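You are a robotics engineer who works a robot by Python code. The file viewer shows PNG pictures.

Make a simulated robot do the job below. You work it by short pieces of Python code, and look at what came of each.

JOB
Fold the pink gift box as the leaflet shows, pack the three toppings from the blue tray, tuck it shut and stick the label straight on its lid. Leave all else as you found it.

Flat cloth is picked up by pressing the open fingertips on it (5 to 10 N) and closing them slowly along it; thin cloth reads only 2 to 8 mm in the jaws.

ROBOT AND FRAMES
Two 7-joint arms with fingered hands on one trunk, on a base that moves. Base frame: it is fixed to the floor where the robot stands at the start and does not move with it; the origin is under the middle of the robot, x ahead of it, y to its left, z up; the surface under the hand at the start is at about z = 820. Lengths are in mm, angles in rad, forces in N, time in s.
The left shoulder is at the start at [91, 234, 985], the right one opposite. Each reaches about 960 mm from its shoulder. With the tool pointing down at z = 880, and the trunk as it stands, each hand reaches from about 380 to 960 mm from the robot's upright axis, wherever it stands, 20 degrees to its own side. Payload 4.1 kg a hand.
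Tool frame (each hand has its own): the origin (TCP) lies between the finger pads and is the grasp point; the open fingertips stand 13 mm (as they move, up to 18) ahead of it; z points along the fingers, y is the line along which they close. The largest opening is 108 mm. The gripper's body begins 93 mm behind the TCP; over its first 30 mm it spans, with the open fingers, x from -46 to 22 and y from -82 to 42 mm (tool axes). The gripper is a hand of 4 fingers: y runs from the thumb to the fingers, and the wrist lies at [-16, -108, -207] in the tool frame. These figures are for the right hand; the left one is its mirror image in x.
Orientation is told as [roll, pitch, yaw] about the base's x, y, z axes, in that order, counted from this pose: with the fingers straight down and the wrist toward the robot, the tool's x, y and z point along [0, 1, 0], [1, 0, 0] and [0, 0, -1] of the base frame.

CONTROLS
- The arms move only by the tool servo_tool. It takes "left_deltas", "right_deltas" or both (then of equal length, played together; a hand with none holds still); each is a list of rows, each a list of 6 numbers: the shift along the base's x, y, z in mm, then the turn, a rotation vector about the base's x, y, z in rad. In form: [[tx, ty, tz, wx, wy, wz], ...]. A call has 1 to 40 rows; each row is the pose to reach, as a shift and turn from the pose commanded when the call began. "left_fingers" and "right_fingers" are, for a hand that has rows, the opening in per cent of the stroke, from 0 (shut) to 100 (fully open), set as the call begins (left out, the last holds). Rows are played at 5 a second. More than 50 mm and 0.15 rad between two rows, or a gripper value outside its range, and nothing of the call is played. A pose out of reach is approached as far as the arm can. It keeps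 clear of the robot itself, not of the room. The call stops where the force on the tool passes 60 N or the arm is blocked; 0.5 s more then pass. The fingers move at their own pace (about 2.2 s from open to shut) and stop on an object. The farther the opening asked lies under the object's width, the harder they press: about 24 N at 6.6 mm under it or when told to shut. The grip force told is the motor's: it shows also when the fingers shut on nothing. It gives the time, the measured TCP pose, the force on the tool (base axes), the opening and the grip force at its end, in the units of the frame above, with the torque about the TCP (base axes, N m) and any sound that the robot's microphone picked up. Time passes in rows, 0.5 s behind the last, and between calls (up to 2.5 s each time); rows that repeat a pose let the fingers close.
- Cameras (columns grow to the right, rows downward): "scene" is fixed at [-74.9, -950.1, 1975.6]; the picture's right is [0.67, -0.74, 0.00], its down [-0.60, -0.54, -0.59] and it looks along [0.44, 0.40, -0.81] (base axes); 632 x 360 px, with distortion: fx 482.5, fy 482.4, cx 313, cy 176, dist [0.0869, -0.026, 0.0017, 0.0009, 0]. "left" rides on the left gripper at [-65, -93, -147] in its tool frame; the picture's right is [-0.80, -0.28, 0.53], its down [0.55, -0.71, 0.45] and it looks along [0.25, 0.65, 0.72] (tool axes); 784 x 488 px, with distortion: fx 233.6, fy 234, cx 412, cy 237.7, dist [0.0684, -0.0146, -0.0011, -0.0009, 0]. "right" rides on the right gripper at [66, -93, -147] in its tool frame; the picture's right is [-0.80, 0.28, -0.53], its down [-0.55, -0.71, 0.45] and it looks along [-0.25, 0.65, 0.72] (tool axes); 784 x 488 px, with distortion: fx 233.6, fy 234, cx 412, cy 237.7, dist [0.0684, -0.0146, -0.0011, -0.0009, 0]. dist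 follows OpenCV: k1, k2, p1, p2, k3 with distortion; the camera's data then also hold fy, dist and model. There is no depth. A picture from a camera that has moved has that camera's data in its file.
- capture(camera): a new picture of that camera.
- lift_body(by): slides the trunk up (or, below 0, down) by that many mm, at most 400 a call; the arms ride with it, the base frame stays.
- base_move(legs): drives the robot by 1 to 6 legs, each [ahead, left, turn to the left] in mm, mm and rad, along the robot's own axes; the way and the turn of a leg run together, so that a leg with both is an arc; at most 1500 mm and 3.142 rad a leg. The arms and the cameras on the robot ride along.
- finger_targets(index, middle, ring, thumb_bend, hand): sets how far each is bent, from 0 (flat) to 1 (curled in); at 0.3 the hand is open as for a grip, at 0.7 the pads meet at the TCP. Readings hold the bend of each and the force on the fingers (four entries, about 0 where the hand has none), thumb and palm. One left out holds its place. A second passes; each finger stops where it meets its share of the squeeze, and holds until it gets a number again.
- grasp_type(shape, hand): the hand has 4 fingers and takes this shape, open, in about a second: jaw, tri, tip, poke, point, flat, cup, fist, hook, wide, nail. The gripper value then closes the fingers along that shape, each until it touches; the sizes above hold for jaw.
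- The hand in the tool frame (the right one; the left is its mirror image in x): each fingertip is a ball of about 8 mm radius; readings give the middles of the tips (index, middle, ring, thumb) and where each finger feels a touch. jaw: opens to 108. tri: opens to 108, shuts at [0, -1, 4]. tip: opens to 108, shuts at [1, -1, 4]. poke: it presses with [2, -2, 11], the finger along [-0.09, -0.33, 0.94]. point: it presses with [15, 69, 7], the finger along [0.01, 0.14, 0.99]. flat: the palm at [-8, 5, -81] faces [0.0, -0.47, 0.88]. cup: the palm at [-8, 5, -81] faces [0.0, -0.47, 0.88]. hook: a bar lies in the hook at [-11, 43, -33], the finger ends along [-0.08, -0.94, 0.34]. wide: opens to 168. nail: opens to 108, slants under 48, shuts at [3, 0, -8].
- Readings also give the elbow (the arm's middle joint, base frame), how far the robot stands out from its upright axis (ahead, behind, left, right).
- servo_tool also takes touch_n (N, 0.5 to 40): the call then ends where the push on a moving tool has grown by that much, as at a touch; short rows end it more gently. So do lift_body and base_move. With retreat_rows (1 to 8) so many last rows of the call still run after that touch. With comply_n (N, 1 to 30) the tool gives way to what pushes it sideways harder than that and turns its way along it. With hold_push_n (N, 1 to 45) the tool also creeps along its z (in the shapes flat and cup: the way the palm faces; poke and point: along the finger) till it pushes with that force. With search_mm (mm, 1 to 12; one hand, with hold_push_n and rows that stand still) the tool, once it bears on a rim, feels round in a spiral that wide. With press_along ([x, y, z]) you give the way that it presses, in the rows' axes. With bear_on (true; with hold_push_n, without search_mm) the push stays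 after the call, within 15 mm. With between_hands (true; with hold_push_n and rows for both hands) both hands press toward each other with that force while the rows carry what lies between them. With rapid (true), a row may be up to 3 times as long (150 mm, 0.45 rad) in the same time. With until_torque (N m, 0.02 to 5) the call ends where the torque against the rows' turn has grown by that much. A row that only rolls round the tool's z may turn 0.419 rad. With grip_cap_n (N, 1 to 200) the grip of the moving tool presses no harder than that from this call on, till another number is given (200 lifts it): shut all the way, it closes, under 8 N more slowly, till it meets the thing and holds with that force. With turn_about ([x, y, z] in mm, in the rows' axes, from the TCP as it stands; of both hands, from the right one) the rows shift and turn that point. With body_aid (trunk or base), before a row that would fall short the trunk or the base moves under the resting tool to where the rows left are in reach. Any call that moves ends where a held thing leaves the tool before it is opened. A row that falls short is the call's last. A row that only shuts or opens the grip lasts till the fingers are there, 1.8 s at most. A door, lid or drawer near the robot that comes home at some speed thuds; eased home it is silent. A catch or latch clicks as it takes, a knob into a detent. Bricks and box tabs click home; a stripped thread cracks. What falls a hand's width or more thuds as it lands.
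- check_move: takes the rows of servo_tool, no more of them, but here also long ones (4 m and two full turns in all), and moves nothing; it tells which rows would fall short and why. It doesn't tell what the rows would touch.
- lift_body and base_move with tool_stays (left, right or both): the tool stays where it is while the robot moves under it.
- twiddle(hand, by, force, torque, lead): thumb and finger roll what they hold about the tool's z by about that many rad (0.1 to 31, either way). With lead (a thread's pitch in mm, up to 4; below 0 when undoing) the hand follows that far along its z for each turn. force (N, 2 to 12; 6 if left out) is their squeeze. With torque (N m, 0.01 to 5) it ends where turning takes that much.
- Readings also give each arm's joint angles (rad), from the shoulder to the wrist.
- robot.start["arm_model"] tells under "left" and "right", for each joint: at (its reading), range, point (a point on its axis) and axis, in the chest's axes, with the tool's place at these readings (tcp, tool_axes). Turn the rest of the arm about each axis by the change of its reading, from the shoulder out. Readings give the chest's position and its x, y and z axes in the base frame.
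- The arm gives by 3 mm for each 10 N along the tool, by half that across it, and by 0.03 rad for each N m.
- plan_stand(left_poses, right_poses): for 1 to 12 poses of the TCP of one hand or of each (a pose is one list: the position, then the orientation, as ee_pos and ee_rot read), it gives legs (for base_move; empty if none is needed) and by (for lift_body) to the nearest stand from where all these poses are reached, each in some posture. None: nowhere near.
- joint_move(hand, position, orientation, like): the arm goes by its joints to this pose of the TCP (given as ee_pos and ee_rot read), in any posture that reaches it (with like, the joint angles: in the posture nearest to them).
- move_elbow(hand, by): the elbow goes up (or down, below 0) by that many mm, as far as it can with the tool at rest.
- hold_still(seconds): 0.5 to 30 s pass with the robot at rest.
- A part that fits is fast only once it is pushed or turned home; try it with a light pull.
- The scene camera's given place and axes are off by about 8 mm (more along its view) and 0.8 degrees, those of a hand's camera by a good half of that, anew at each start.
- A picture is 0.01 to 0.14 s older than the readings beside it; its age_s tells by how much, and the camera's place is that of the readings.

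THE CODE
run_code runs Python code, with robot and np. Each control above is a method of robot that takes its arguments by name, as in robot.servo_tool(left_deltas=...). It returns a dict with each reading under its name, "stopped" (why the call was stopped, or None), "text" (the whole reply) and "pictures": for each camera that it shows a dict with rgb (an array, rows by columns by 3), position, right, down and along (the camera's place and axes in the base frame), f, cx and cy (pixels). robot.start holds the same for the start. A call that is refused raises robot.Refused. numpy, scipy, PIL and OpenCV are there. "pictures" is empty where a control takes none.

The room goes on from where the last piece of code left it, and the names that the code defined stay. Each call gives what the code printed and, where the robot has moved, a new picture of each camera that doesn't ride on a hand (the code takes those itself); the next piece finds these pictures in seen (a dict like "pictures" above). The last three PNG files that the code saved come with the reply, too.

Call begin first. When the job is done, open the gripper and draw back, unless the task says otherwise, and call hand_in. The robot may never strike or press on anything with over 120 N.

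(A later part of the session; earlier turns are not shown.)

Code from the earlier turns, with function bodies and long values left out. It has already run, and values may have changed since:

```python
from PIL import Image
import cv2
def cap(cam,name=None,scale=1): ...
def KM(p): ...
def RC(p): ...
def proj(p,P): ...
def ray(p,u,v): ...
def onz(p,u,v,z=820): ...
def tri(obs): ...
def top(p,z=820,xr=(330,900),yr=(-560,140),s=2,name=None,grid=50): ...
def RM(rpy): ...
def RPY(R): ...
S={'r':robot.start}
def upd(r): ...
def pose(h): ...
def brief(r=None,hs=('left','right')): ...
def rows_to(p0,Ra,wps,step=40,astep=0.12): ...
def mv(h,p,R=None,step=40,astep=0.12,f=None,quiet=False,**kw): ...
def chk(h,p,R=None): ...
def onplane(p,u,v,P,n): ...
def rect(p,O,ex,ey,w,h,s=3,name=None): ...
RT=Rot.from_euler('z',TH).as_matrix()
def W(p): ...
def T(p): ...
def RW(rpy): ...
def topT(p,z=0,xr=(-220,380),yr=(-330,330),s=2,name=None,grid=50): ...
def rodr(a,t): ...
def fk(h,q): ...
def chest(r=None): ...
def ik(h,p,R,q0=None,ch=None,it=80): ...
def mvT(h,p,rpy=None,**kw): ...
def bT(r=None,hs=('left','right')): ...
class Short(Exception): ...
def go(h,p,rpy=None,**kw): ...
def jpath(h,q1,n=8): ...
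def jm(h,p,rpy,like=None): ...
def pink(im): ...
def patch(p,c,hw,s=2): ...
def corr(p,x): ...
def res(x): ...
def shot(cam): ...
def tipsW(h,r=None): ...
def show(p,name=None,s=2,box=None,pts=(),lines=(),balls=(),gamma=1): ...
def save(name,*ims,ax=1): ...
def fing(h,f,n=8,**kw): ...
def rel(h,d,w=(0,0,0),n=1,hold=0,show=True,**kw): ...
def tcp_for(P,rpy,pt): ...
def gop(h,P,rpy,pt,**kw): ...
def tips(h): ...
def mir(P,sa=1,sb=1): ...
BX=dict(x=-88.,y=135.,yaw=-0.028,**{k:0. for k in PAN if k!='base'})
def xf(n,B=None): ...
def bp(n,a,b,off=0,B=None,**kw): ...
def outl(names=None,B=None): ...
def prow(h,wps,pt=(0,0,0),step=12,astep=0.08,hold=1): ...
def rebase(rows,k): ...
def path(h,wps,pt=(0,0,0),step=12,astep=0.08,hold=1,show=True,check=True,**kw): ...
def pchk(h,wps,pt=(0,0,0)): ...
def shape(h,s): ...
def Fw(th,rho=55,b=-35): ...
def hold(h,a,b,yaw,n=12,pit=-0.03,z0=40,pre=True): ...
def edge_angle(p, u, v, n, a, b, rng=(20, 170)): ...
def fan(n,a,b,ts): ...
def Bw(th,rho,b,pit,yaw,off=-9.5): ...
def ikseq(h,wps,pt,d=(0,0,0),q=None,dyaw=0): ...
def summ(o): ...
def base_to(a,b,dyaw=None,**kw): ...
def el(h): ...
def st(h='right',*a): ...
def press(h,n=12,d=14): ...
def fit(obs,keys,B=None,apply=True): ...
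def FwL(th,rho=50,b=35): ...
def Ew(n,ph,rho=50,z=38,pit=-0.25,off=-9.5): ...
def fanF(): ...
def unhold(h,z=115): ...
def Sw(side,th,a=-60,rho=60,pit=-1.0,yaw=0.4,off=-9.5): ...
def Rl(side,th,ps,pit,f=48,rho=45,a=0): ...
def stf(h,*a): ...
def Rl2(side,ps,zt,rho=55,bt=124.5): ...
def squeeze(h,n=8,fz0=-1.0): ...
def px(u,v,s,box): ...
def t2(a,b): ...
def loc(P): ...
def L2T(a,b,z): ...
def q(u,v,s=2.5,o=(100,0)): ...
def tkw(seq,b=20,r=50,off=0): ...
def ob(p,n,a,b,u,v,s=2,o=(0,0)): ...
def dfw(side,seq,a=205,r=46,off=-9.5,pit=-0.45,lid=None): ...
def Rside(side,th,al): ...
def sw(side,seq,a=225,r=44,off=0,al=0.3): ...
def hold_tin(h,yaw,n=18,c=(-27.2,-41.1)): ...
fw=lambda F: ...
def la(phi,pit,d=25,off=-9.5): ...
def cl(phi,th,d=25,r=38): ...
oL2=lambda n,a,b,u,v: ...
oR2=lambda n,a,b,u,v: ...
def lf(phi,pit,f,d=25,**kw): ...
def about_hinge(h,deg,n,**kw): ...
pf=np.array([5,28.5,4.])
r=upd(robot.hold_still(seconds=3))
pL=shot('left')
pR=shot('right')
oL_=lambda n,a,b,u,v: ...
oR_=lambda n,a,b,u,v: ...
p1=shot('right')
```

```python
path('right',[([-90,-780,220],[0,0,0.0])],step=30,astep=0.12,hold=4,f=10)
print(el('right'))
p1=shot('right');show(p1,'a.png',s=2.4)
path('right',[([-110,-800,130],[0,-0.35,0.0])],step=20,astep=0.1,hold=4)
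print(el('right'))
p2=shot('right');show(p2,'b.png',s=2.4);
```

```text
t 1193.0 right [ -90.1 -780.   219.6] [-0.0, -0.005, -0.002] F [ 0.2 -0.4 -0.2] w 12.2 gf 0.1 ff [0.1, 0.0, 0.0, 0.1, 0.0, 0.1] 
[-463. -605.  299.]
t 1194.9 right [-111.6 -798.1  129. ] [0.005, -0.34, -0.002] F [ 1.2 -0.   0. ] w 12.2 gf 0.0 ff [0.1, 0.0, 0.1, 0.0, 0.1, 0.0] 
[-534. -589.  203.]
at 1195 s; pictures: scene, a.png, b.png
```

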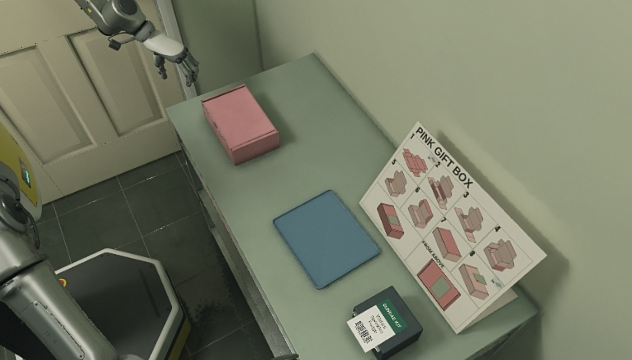

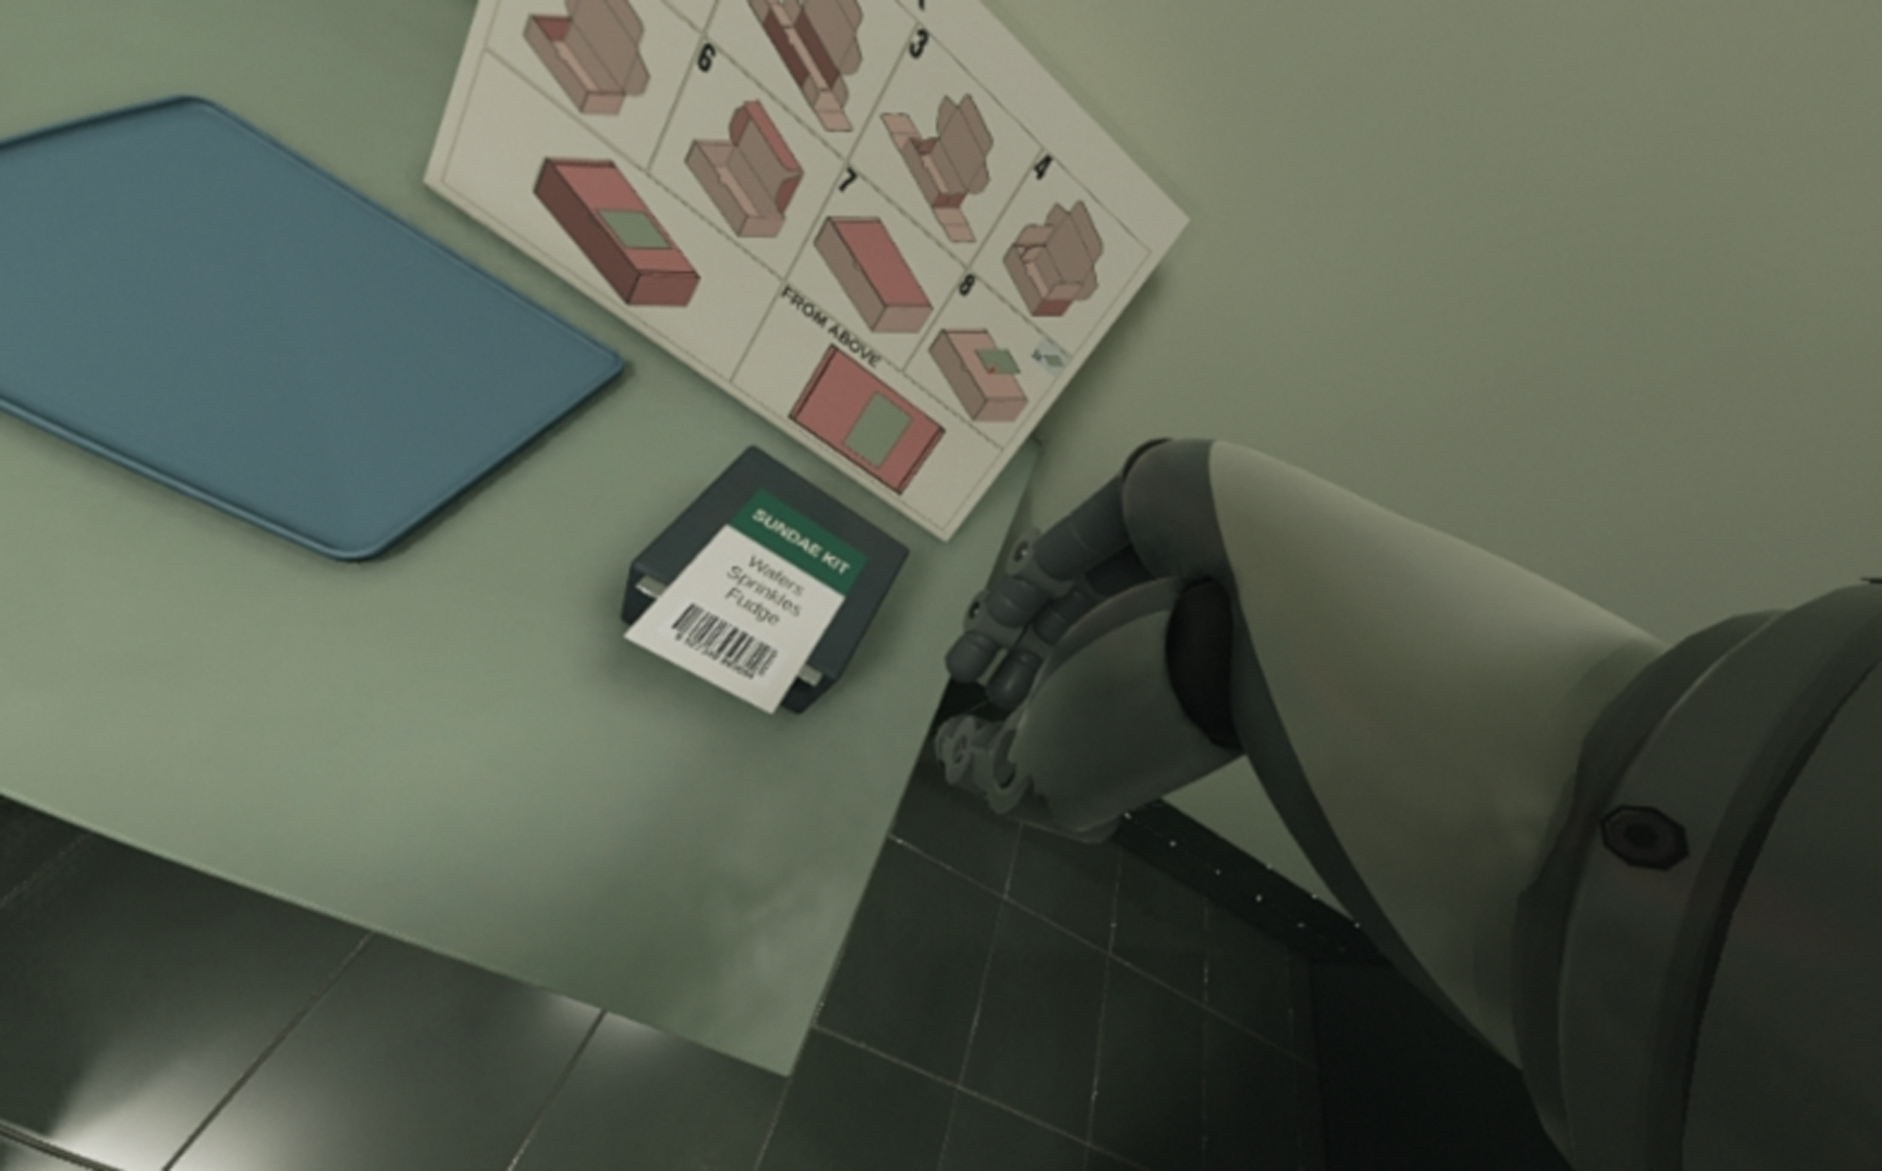

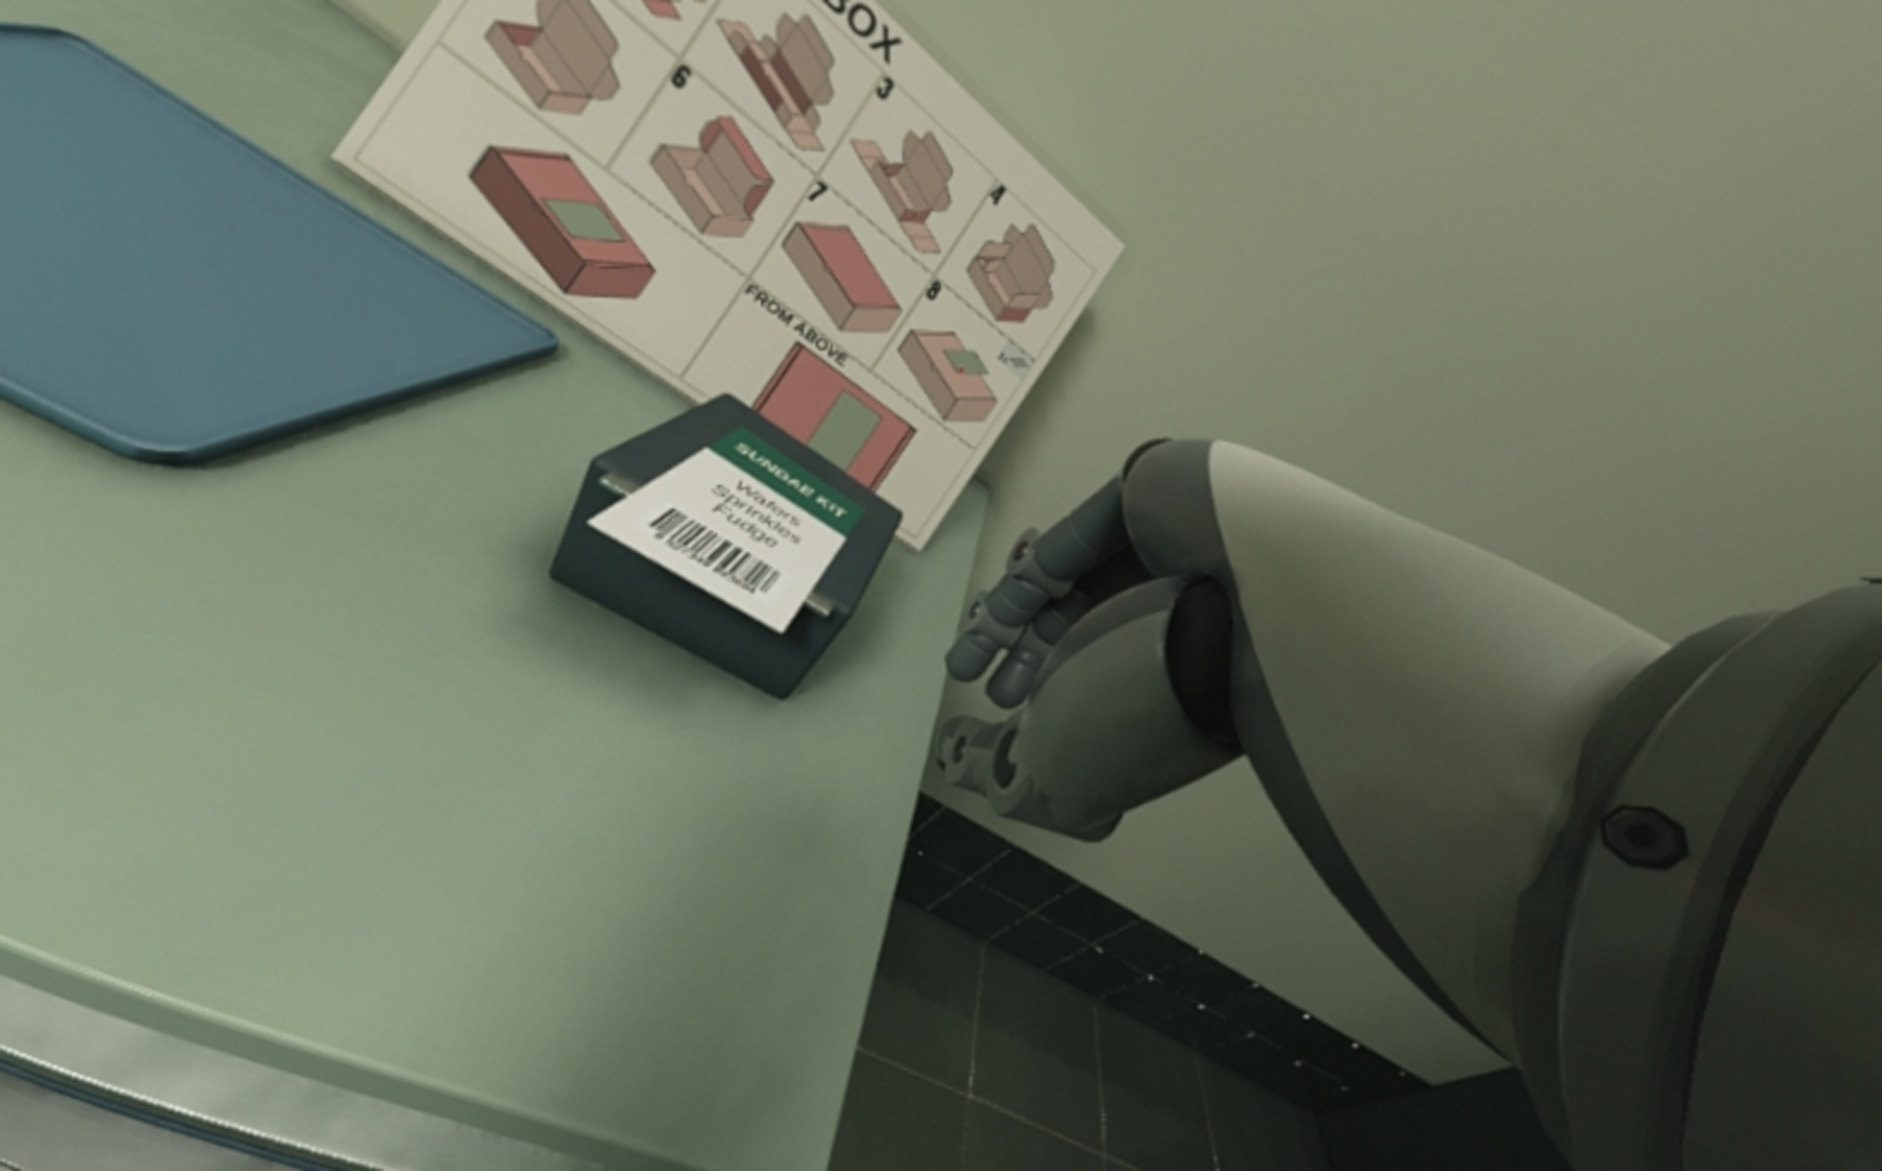

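```python
def t2(a,b):
    X,e=tri([(p1,*px(*a,2.4,(0,0))),(p2,*px(*b,2.4,(0,0)))]);return T(X),round(e[0],1)
pairs={'lab NL':((624,636),(587,523)),'lab NR':((773,714),(783,633)),'lab FL':((762,490),(734,427)),'lab FR':((867,556),(861,510)),'green L':((725,527),(706,448)),'green R':((845,597),(847,538)),
'disp FL':((752,447),(727,393)),'disp FR':((909,551),(901,514)),'disp NL':((631,567),(592,463)),'disp NR':((833,680),(850,609)),'foot NL':((621,614),(550,574)),'foot NR':((798,713),(783,699)),'bar L':((637,588),(601,482)),'bar R':((815,686),(827,616)),'leaf BL':((424,181),(332,156)),'leaf BR':((946,541),(920,550)),'leaf TR':((1190,219),(1124,245))}
LB={}
for k,(a,b) in pairs.items():
    X,e=t2(a,b);LB[k]=X;print(k,X.round(1),e)
# rectify leaflet
o_=LB['leaf BL'];ux=LB['leaf BR']-o_;Lw=np.linalg.norm(ux);ux/=Lw;uy=LB['leaf TR']-LB['leaf BR'];uy-=ux*(uy@ux);Lh=np.linalg.norm(uy);uy/=Lh
xs=np.arange(0,Lw,0.2);ys=np.arange(Lh*0.55,0,-0.2);X,Y=np.meshgrid(xs,ys)
uv=proj(p1,W(o_+X[...,None]*ux+Y[...,None]*uy)).astype(np.float32)
im=cv2.remap(p1['rgb'],uv[...,0],uv[...,1],cv2.INTER_CUBIC);Image.fromarray(im[:,-1990:]).save('a.png');print(Lw,Lh,im.shape)
save('b.png',show(p1,s=6,box=(240,170,400,310),gamma=0.7),show(p2,s=6,box=(220,155,390,295),gamma=0.7))
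```

```text
lab NL [ -73.4 -658.6   76.2] 1.2
lab NR [ -73.7 -734.7   76.6] 1.3
lab FL [  40.1 -658.5   74.6] 3.3
lab FR [  42.4 -733.3   73.6] 1.6
green L [   3.1 -659.5   78.4] 1.3
green R [   5.8 -735.    76.9] 1.2
disp FL [  63.3 -640.    75.9] 1.5
disp FR [  64.9 -754.9   73.7] 2.1
disp NL [ -41.2 -639.    73.3] 1.3
disp NR [ -44.1 -752.6   79.5] 1.0
foot NL [ -36.4 -636.2    0.4] 0.9
foot NR [ -40.7 -753.9    4.3] 1.1
bar L [ -49.9 -647.9   74.9] 1.3
bar R [ -49.7 -746.2   74.2] 1.3
leaf BL [ 152.7 -374.1    8.2] 1.6
leaf BR [ 150.8 -789.9    7.8] 1.4
leaf TR [ 299.5 -790.5  265.4] 2.1
415.83225967344873 297.41162832419155 (818, 2080, 3)
at 1195 s; pictures: a.png, b.png
```

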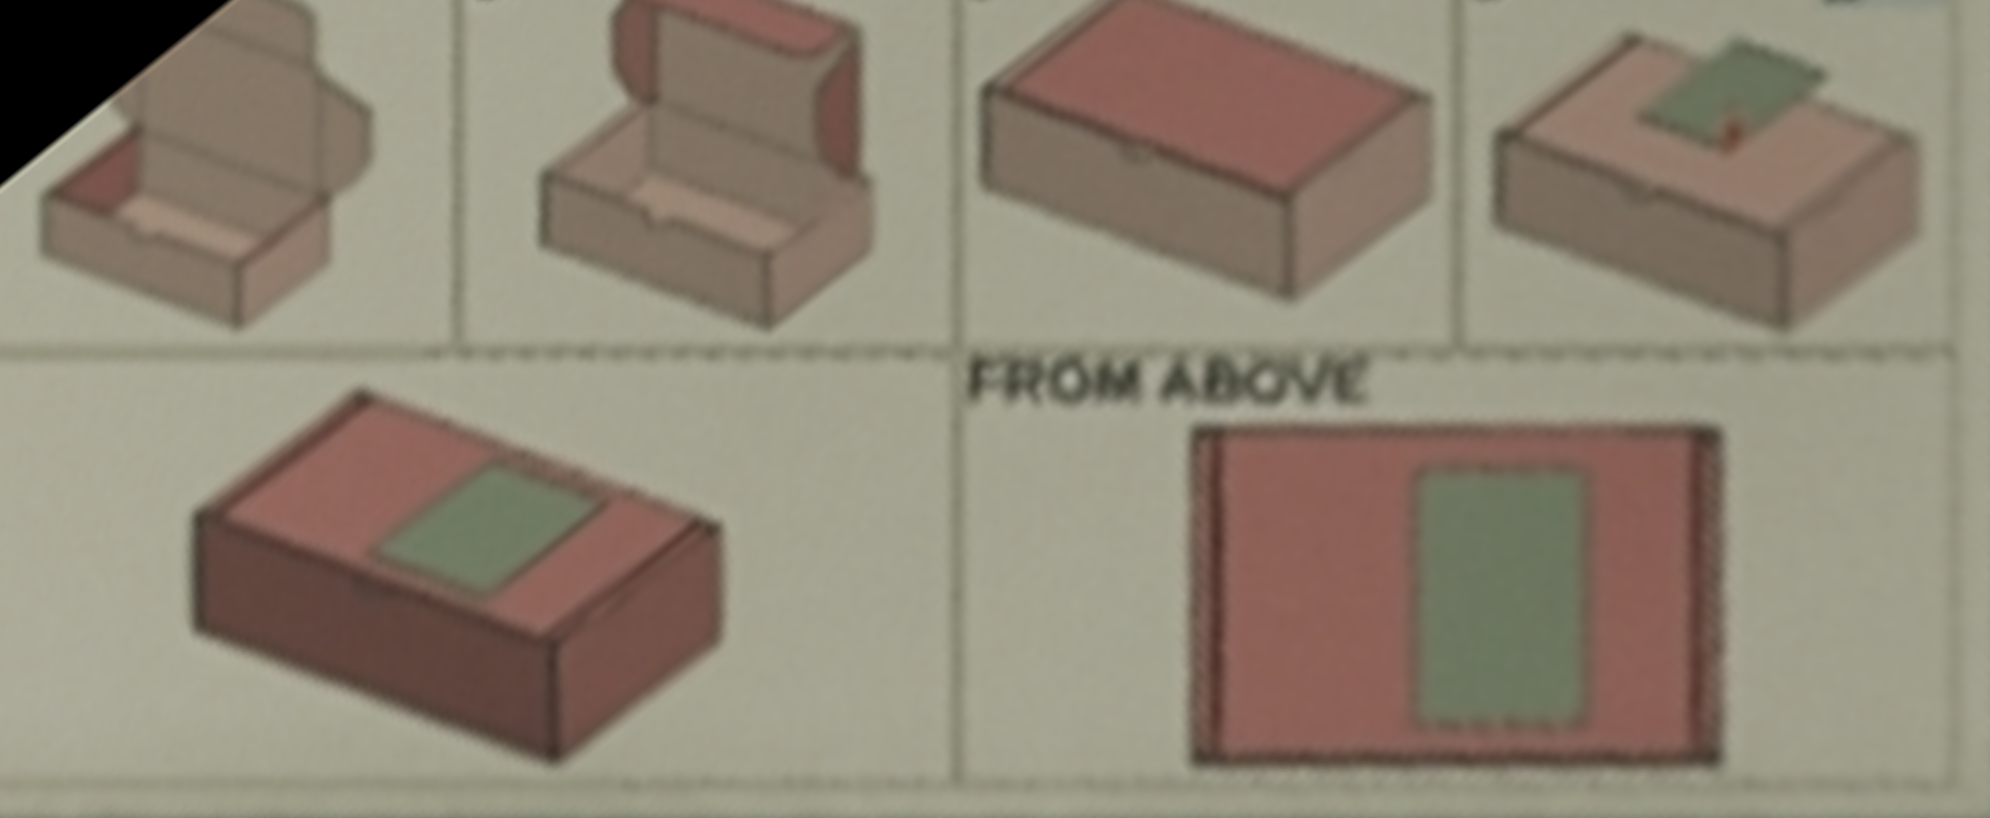

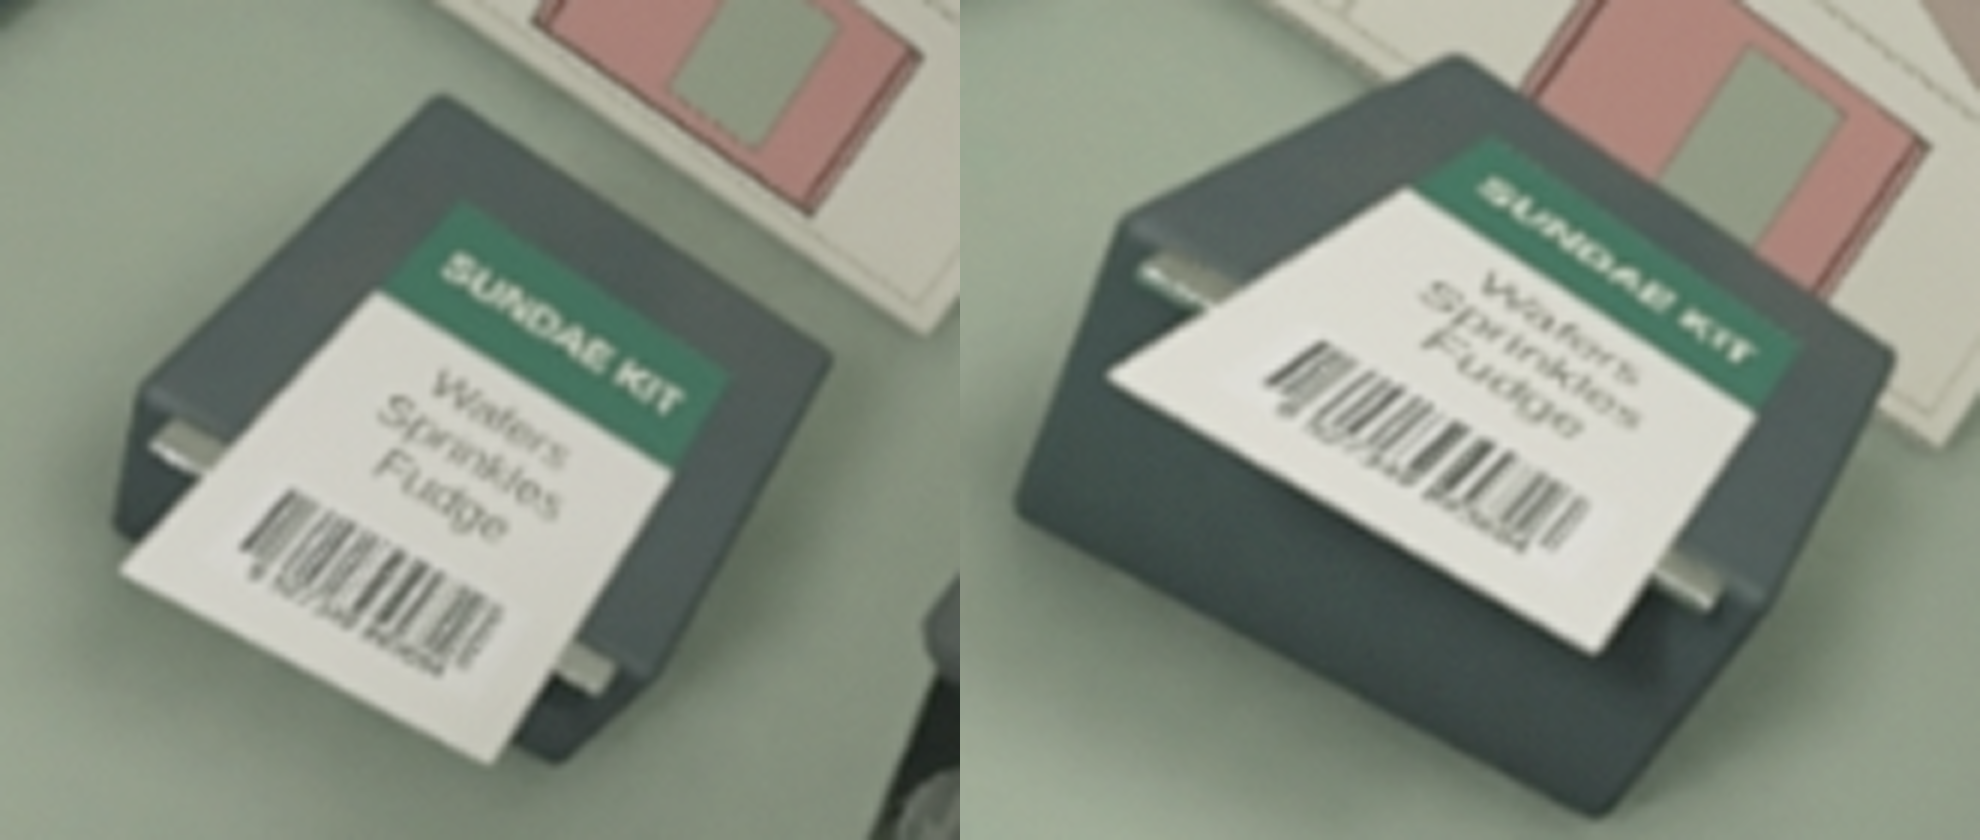

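```python
PG=(0,0,3.5)
for pit in (-1.15,-1.25):
  for dz in (0,-120):
    rp=[0,pit,0]
    wp=[([-130,-697,110],[0,-0.8,0]),([-105,-697,80],rp),([-62,-697,76.5],rp),([-90,-697,170],rp),([-90,-350,170],rp),([-63,23,170],rp),([-63,23,108],rp)]
    o=ikseq('right',wp,PG,d=(0,0,dz));print(pit,dz,summ(o))
    if pit==-1.25:
        for x in o: print('  ',round(x[0],3),x[1].round(),x[2].round(),x[3].round(2))
  pchk('right',wp,PG)
print(S['r']['stands out'],S['r']['robot x, y, heading'])
```

```text
-1.15 0 err 0.001 elbow [-608. -501.    2.][-534. -108.   81.] q4 1.38..2.32 q6 -0.79
-1.15 -120 err 0.001 elbow [-591. -540. -107.][-510.  -99.   -2.] q4 1.64..2.46 q6 -0.92
every row is in reach
right fingertips at the last pose, as now bent (base frame): [[486.0, -109.0, 942.0], [481.0, -126.0, 942.0], [472.0, -143.0, 945.0], [472.0, -114.0, 918.0]]
-1.25 0 err 0.001 elbow [-608. -501.    1.][-520. -160.   81.] q4 1.29..2.30 q6 -0.87
   0.0 [-608. -501.   81.] [-356. -713.  179.] [-0.04  0.62  0.7   1.75  1.29 -0.79 -0.63]
   0.0 [-557. -448.   51.] [-339. -713.   44.] [ 0.1   0.44  0.92  1.41  1.97 -0.87 -1.5 ]
   0.0 [-520. -454.   63.] [-296. -713.   40.] [ 0.2   0.47  0.91  1.29  1.95 -0.87 -1.56]
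   0.0 [-566. -478.   68.] [-324. -713.  134.] [ 0.08  0.54  0.82  1.61  1.85 -0.68 -1.22]
   0.0 [-602. -218.    1.] [-324. -366.  134.] [-0.04 -0.14  0.27  2.3   0.75 -0.46 -0.72]
   0.0 [-559. -160.   17.] [-297.    7.  134.] [ 0.09 -0.23 -0.5   1.65 -1.94 -0.49  1.62]
   0.001 [-550. -200.    9.] [-297.    7.   72.] [ 0.11 -0.12 -0.56  1.52 -2.02 -0.63  1.85]
-1.25 -120 err 0.000 elbow [-591. -540. -110.][-523. -102.   -2.] q4 1.60..2.44 q6 -0.92
   0.0 [-591. -540.   -2.] [-356. -713.  179.] [ 0.01  0.75  0.74  1.88  1.19 -0.92 -0.34]
   0.0 [-572. -479.  -52.] [-339. -713.   44.] [ 0.06  0.54  0.85  1.7   1.76 -0.69 -1.08]
   0.0 [-536. -482.  -43.] [-296. -713.   40.] [ 0.15  0.56  0.8   1.6   1.74 -0.68 -1.13]
   0.0 [-567. -522.  -17.] [-324. -713.  134.] [ 0.07  0.69  0.76  1.79  1.56 -0.57 -0.74]
   0.0 [-523. -237. -110.] [-324. -366.  134.] [ 0.17 -0.08  0.25  2.44  0.32 -0.73 -0.29]
   0.0 [-530. -102.  -76.] [-297.    7.  134.] [ 0.2  -0.38 -0.52  1.82 -1.42 -0.53  0.93]
   0.0 [-544. -139.  -94.] [-297.    7.   72.] [ 0.14 -0.28 -0.53  1.74 -1.67 -0.51  1.28]
every row is in reach
right fingertips at the last pose, as now bent (base frame): [[485.0, -109.0, 943.0], [479.0, -126.0, 943.0], [470.0, -143.0, 945.0], [473.0, -114.0, 917.0]]
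[628.0, 289.0, 605.0, 842.0] [-130.7, 32.2, -0.306]
at 1195 s; pictures: scene
```

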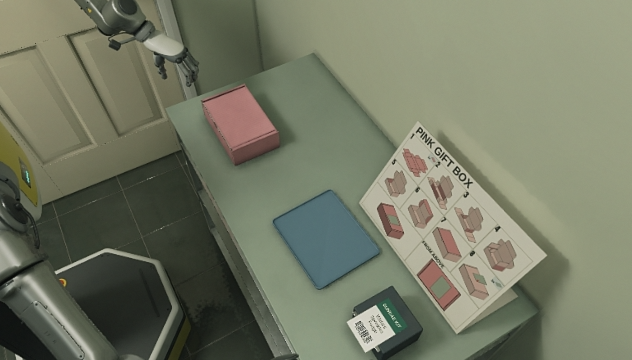

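```python
rp=[0,-1.25,0]
path('right',[([-140,-720,140],[0,-0.7,0])],pt=PG,step=20,astep=0.1,hold=0,show=False)
shape('right','tri')
path('right',[([-140,-697,110],[0,-1.0,0]),([-115,-696.7,78],rp)],pt=PG,step=12,astep=0.06,hold=3,f=30,grip_cap_n=10)
path('right',[([-85,-696.7,76.5],rp)],pt=PG,step=4,touch_n=2,hold=3);print(tips('right').round(1),el('right'))
p3=shot('right')
LP=np.array([[-73.5,-658.6,76.5],[-73.5,-734.8,76.5],[41,-734.8,76.5],[41,-658.6,76.5],[-73.5,-658.6,76.5]])
show(p3,'a.png',s=2.4,lines=[W(LP)],balls=list(tipsW('right')[[0,1,3]]));
```

```text
t 1201.3 right [-115.5 -697.4   79.7] [-0.001, -1.251, 0.001] F [ 0.1  0.3 -0.7] w 33.1 gf 0.0 ff [0.0, 0.1, 0.0, 0.0, 0.1, 0.1] 
t 1203.5 right [ -90.  -697.6   77.2] [-0.001, -1.251, 0.001] F [ 0.4 -0.6  0.4] w 33.1 gf 0.1 ff [0.0, 0.0, 0.0, 0.0, 0.0, 0.0] 
[[ -79.  -689.3   98.3]
 [ -79.2 -706.4   98.5]
 [-149.1 -724.5   88.4]
 [ -95.  -700.    52.5]] [-530. -440.   52.]
at 1204 s; pictures: scene, a.png
```

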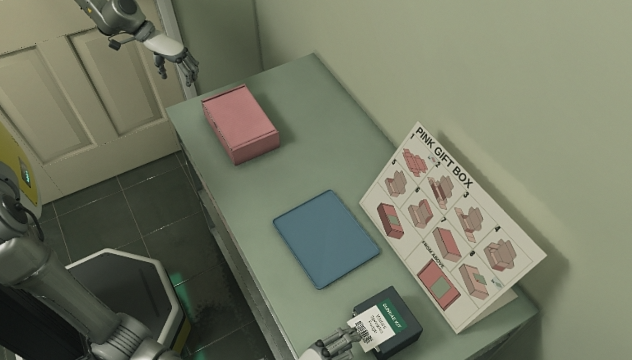

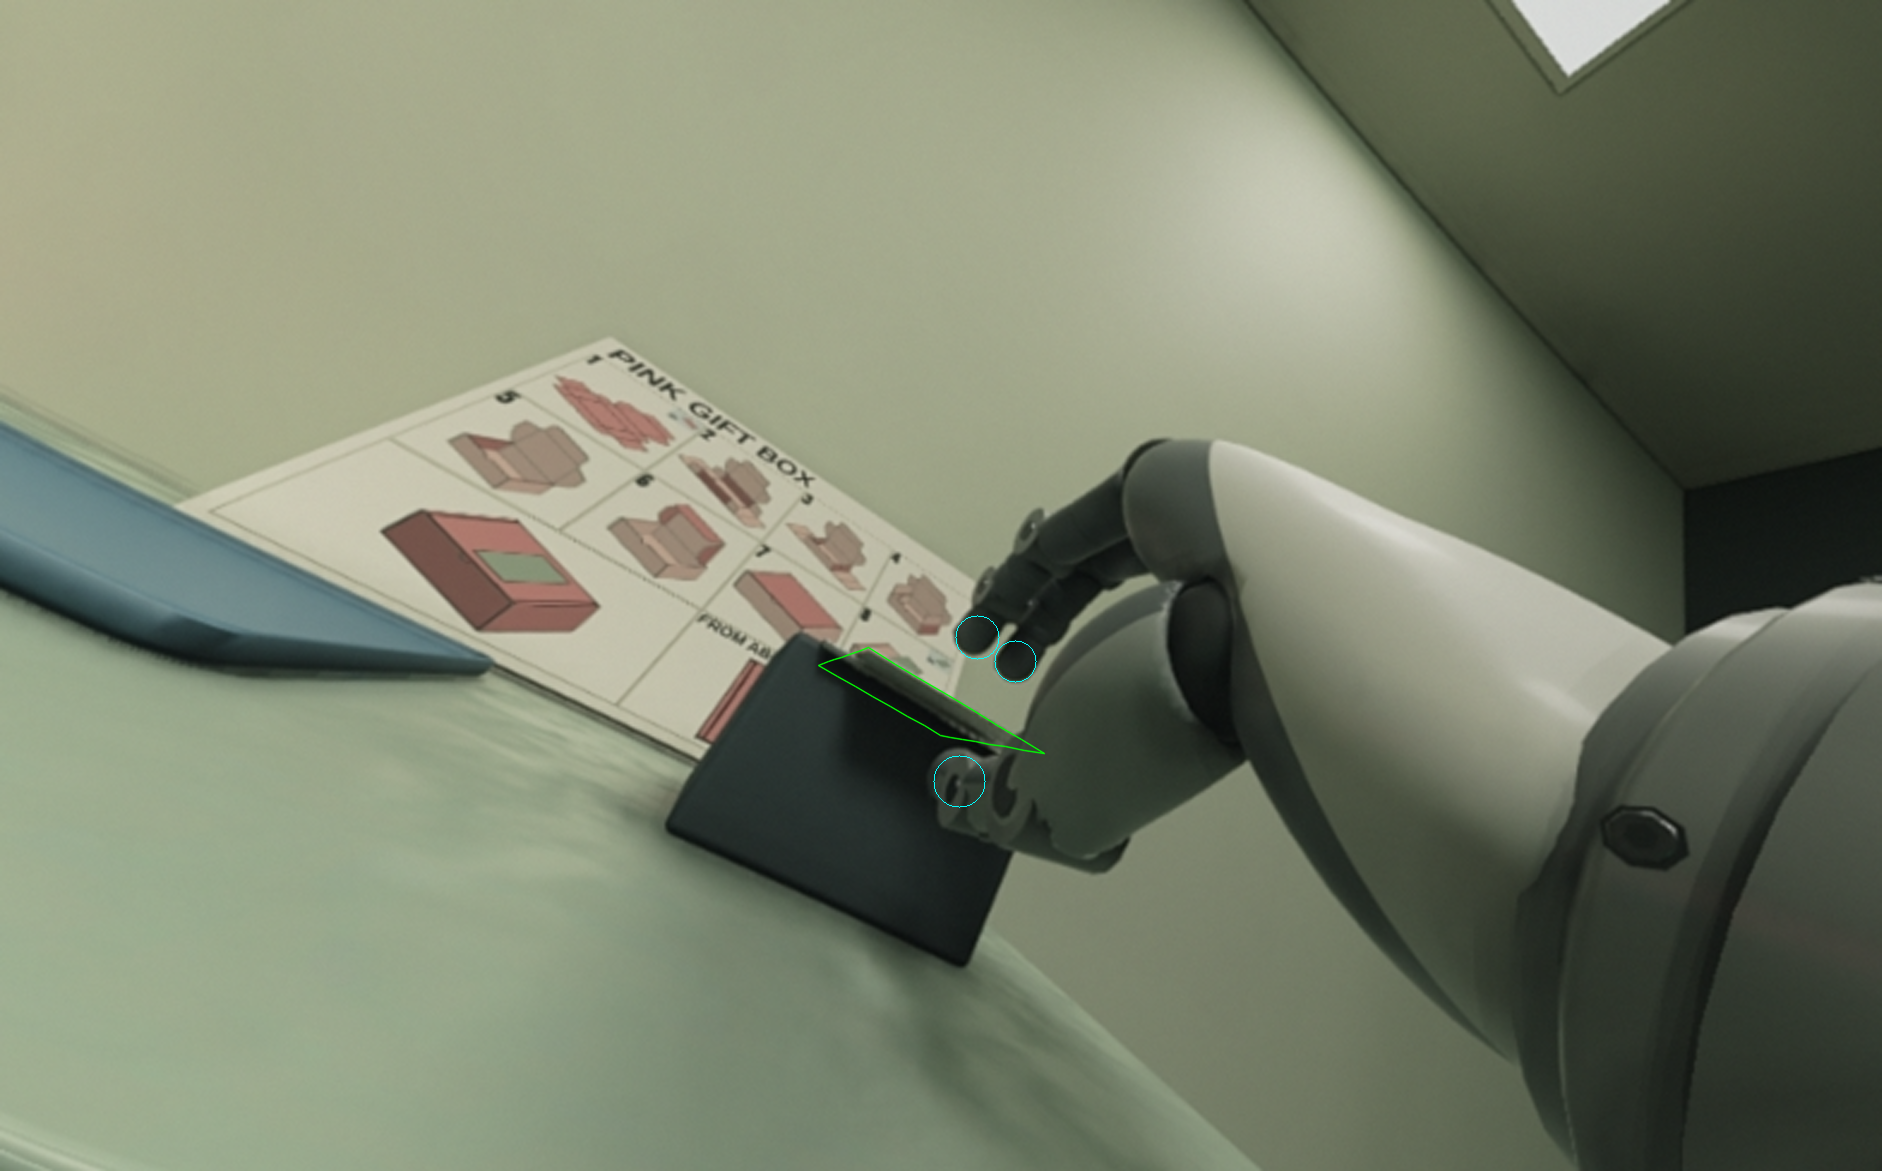

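```python
path('right',[([-60.5,-696,77.2],rp)],pt=PG,step=3,touch_n=2,hold=3);print(tips('right').round(1))
for f in (18,9):
    fing('right',f,3)
print(tips('right').round(1));st('right')
fing('right',0,6,grip_cap_n=8);bT(hs=('right',));st('right');print(tips('right').round(1))
p3=shot('right')
show(p3,'a.png',s=4,box=(250,180,520,420));
```

```text
t 1206.1 right [ -63.8 -697.4   78.9] [-0.001, -1.251, 0.001] F [ 0.5 -0.   0.3] w 33.1 gf 0.1 ff [0.0, 0.1, 0.0, 0.0, 0.1, 0.0] 
[[ -52.8 -689.1  100. ]
 [ -52.9 -706.2  100.2]
 [-122.8 -724.3   90.1]
 [ -68.7 -699.8   54.2]]
[[ -56.7 -688.3   89.1]
 [ -55.9 -706.3   88.5]
 [-121.7 -724.1   90.4]
 [ -64.2 -697.    64.1]]
[ -57. -688.   89.] [0.0, 0.1, 0.1, 0.0, 0.1, 0.0] [-0.6 -0.4 -0.2] None el [-511. -441.   61.]
t 1210.6 right [ -63.8 -697.3   79. ] [-0.001, -1.253, 0.001] F [ 0.2 -0.3 -0.5] w 0.3 gf 8.2 ff [3.8, 2.9, 0.0, 0.0, 6.4, 0.0] 
[ -58. -689.   83.] [3.8, 2.9, 0.0, 0.0, 6.4, 0.0] [ 0.2 -0.3 -0.5] [[9.1, 0.7, 6.8], [-9.9, 1.3, 5.4], None, [0.7, -1.1, 1.0]] el [-508. -442.   58.]
[[ -58.  -688.6   83.2]
 [ -58.8 -707.4   82.9]
 [-131.3 -725.4   94.8]
 [ -63.1 -696.3   70.2]]
at 1211 s; pictures: scene, a.png
```

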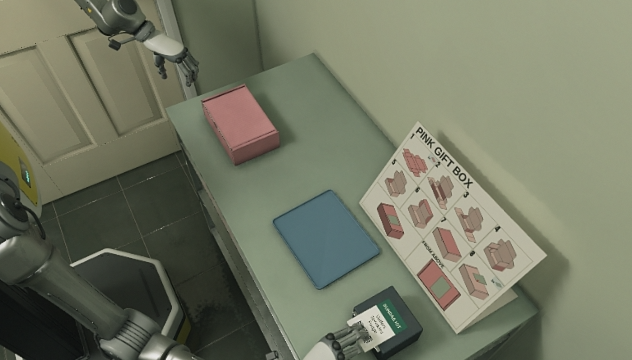

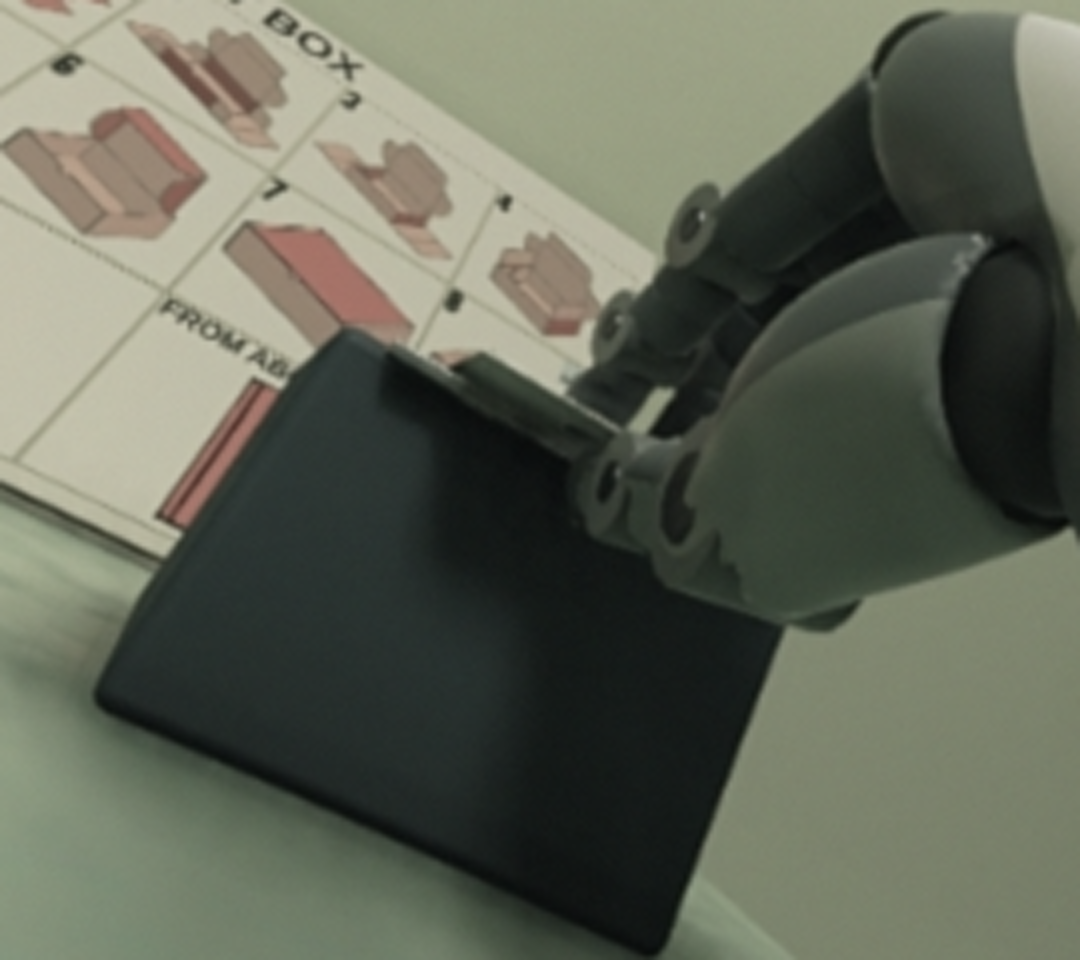

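```python
for dz,da in [(4,0),(9,0.4),(16,1.3),(26,3.4),(36,6.6)]:
    try: path('right',[([-60.5+da,-696,77.2+dz],rp)],pt=PG,step=2,hold=2,show=False)
    except Short as e: print(e);break
    stf('right',dz);print('   ',(np.array(S['r']['right_mean force'])@RT).round(1))
    if np.linalg.norm(S['r']['right_contact_force'])>7: break
p3=shot('right');ps=shot('scene')
save('a.png',show(p3,s=4,box=(250,180,520,420)),show(ps,s=8,box=(310,240,430,360)))
```

```text
4 [[-58.0, -705.0, 87.0], [-62.0, -695.0, 73.0]] w 0.3 [3.5, 2.7, 0.0, 0.1, 6.1, 0.1] [-0.9 -0.7  0.2] []
    [0.3 0.  0.4]
9 [[-58.0, -705.0, 89.0], [-63.0, -694.0, 77.0]] w 0.3 [3.7, 2.3, 0.0, 0.0, 5.9, 0.1] [-0.2 -0.2  1.1] []
    [0.1 0.2 0.3]
16 [[-58.0, -706.0, 98.0], [-63.0, -695.0, 85.0]] w 0.3 [3.4, 2.0, 0.0, 0.1, 5.5, 0.1] [ 0.4  0.1 -0.3] []
    [-0.1  0.2  0.1]
26 [[-54.0, -704.0, 110.0], [-58.0, -694.0, 98.0]] w 0.3 [3.6, 2.6, 0.1, 0.1, 6.1, 0.0] [ 0.6  0.2 -0.6] []
    [-0.  -0.2 -0.1]
36 [[-52.0, -707.0, 117.0], [-57.0, -697.0, 104.0]] w 0.3 [3.3, 2.2, 0.1, 0.0, 5.7, 0.1] [ 0.  -0.4  0.2] []
    [-0.1 -0.4 -0.3]
at 1219 s; pictures: scene
```

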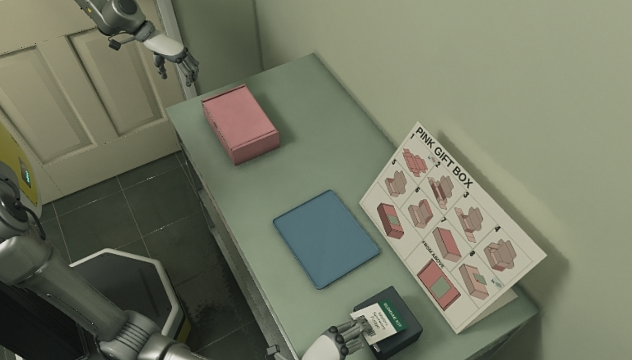

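```python
show(p3,'a.png',s=4,box=(250,180,520,420));show(ps,'b.png',s=8,box=(310,240,430,360));
```

```text
at 1219 s; pictures: a.png, b.png
```

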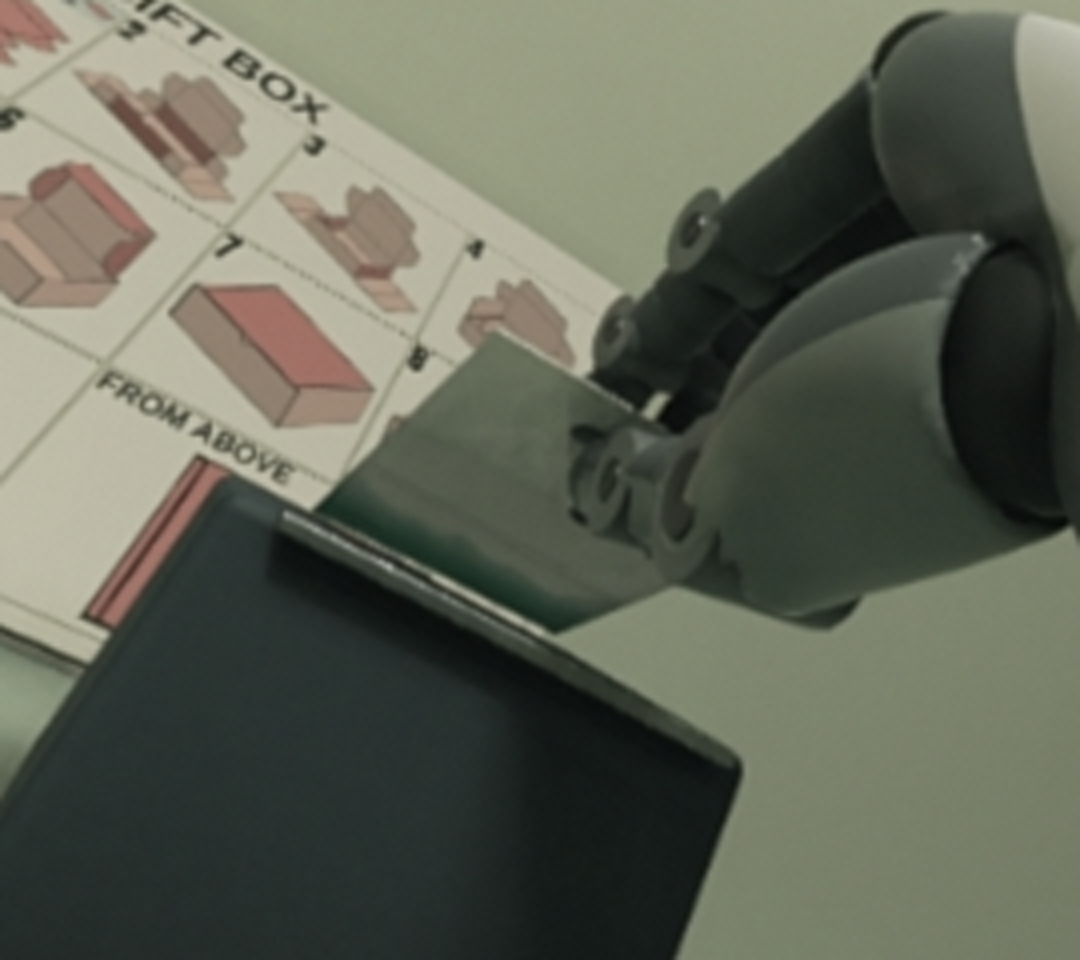

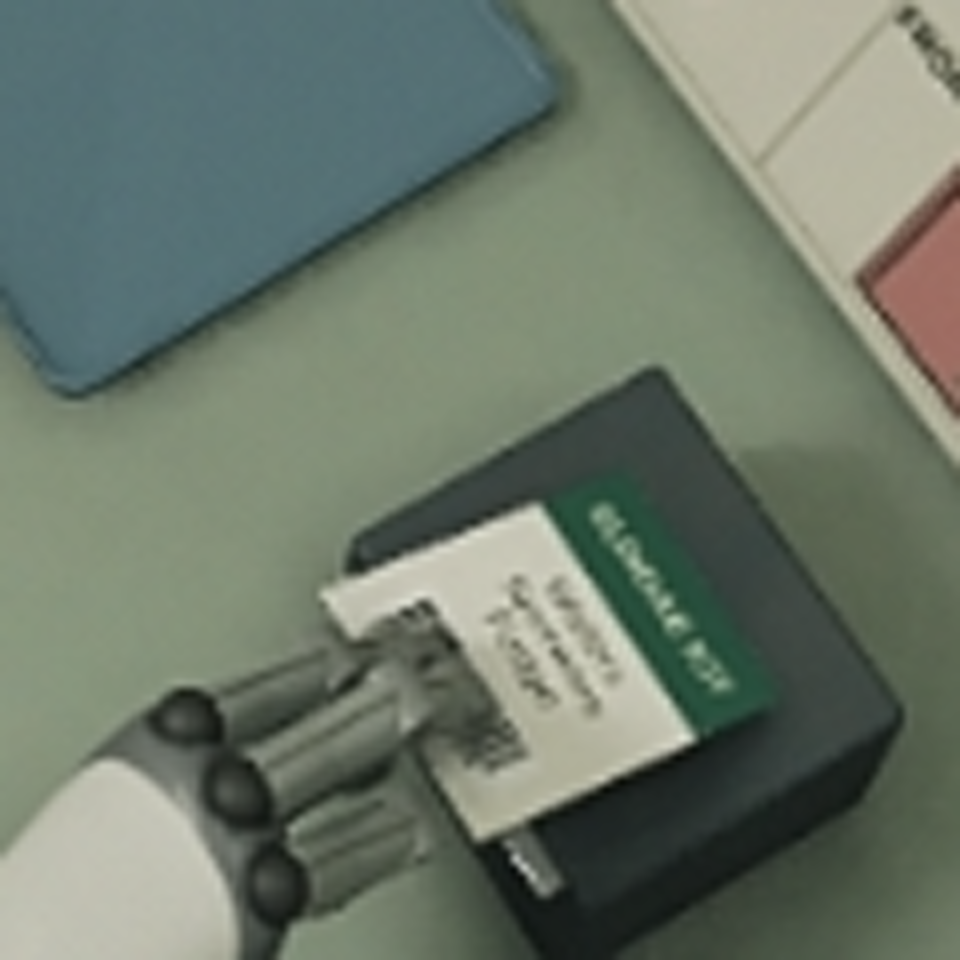

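```python
for dz,da in [(50,10),(70,10),(105,0)]:
    try: path('right',[([-60.5+da,-696,77.2+dz],rp)],pt=PG,step=3,hold=2,show=False)
    except Short as e: print(e);break
    stf('right',dz)
    if np.linalg.norm(S['r']['right_contact_force'])>7: break
p3=shot('right');ps=shot('scene')
show(p3,'a.png',s=4,box=(250,180,520,420));show(ps,'b.png',s=8,box=(310,240,430,360));
```

```text
50 [[-49.0, -705.0, 133.0], [-53.0, -695.0, 120.0]] w 0.3 [3.8, 2.7, 0.0, 0.0, 6.5, 0.1] [-0.4 -0.5  0.2] []
70 [[-49.0, -704.0, 152.0], [-54.0, -694.0, 139.0]] w 0.3 [3.7, 2.7, 0.0, 0.0, 6.2, 0.0] [ 0.   0.9 -1. ] []
105 [[-58.0, -706.0, 188.0], [-63.0, -696.0, 176.0]] w 0.3 [3.6, 2.5, 0.0, 0.1, 6.1, 0.1] [ 0.   0.  -0.3] []
at 1227 s; pictures: scene, a.png, b.png
```

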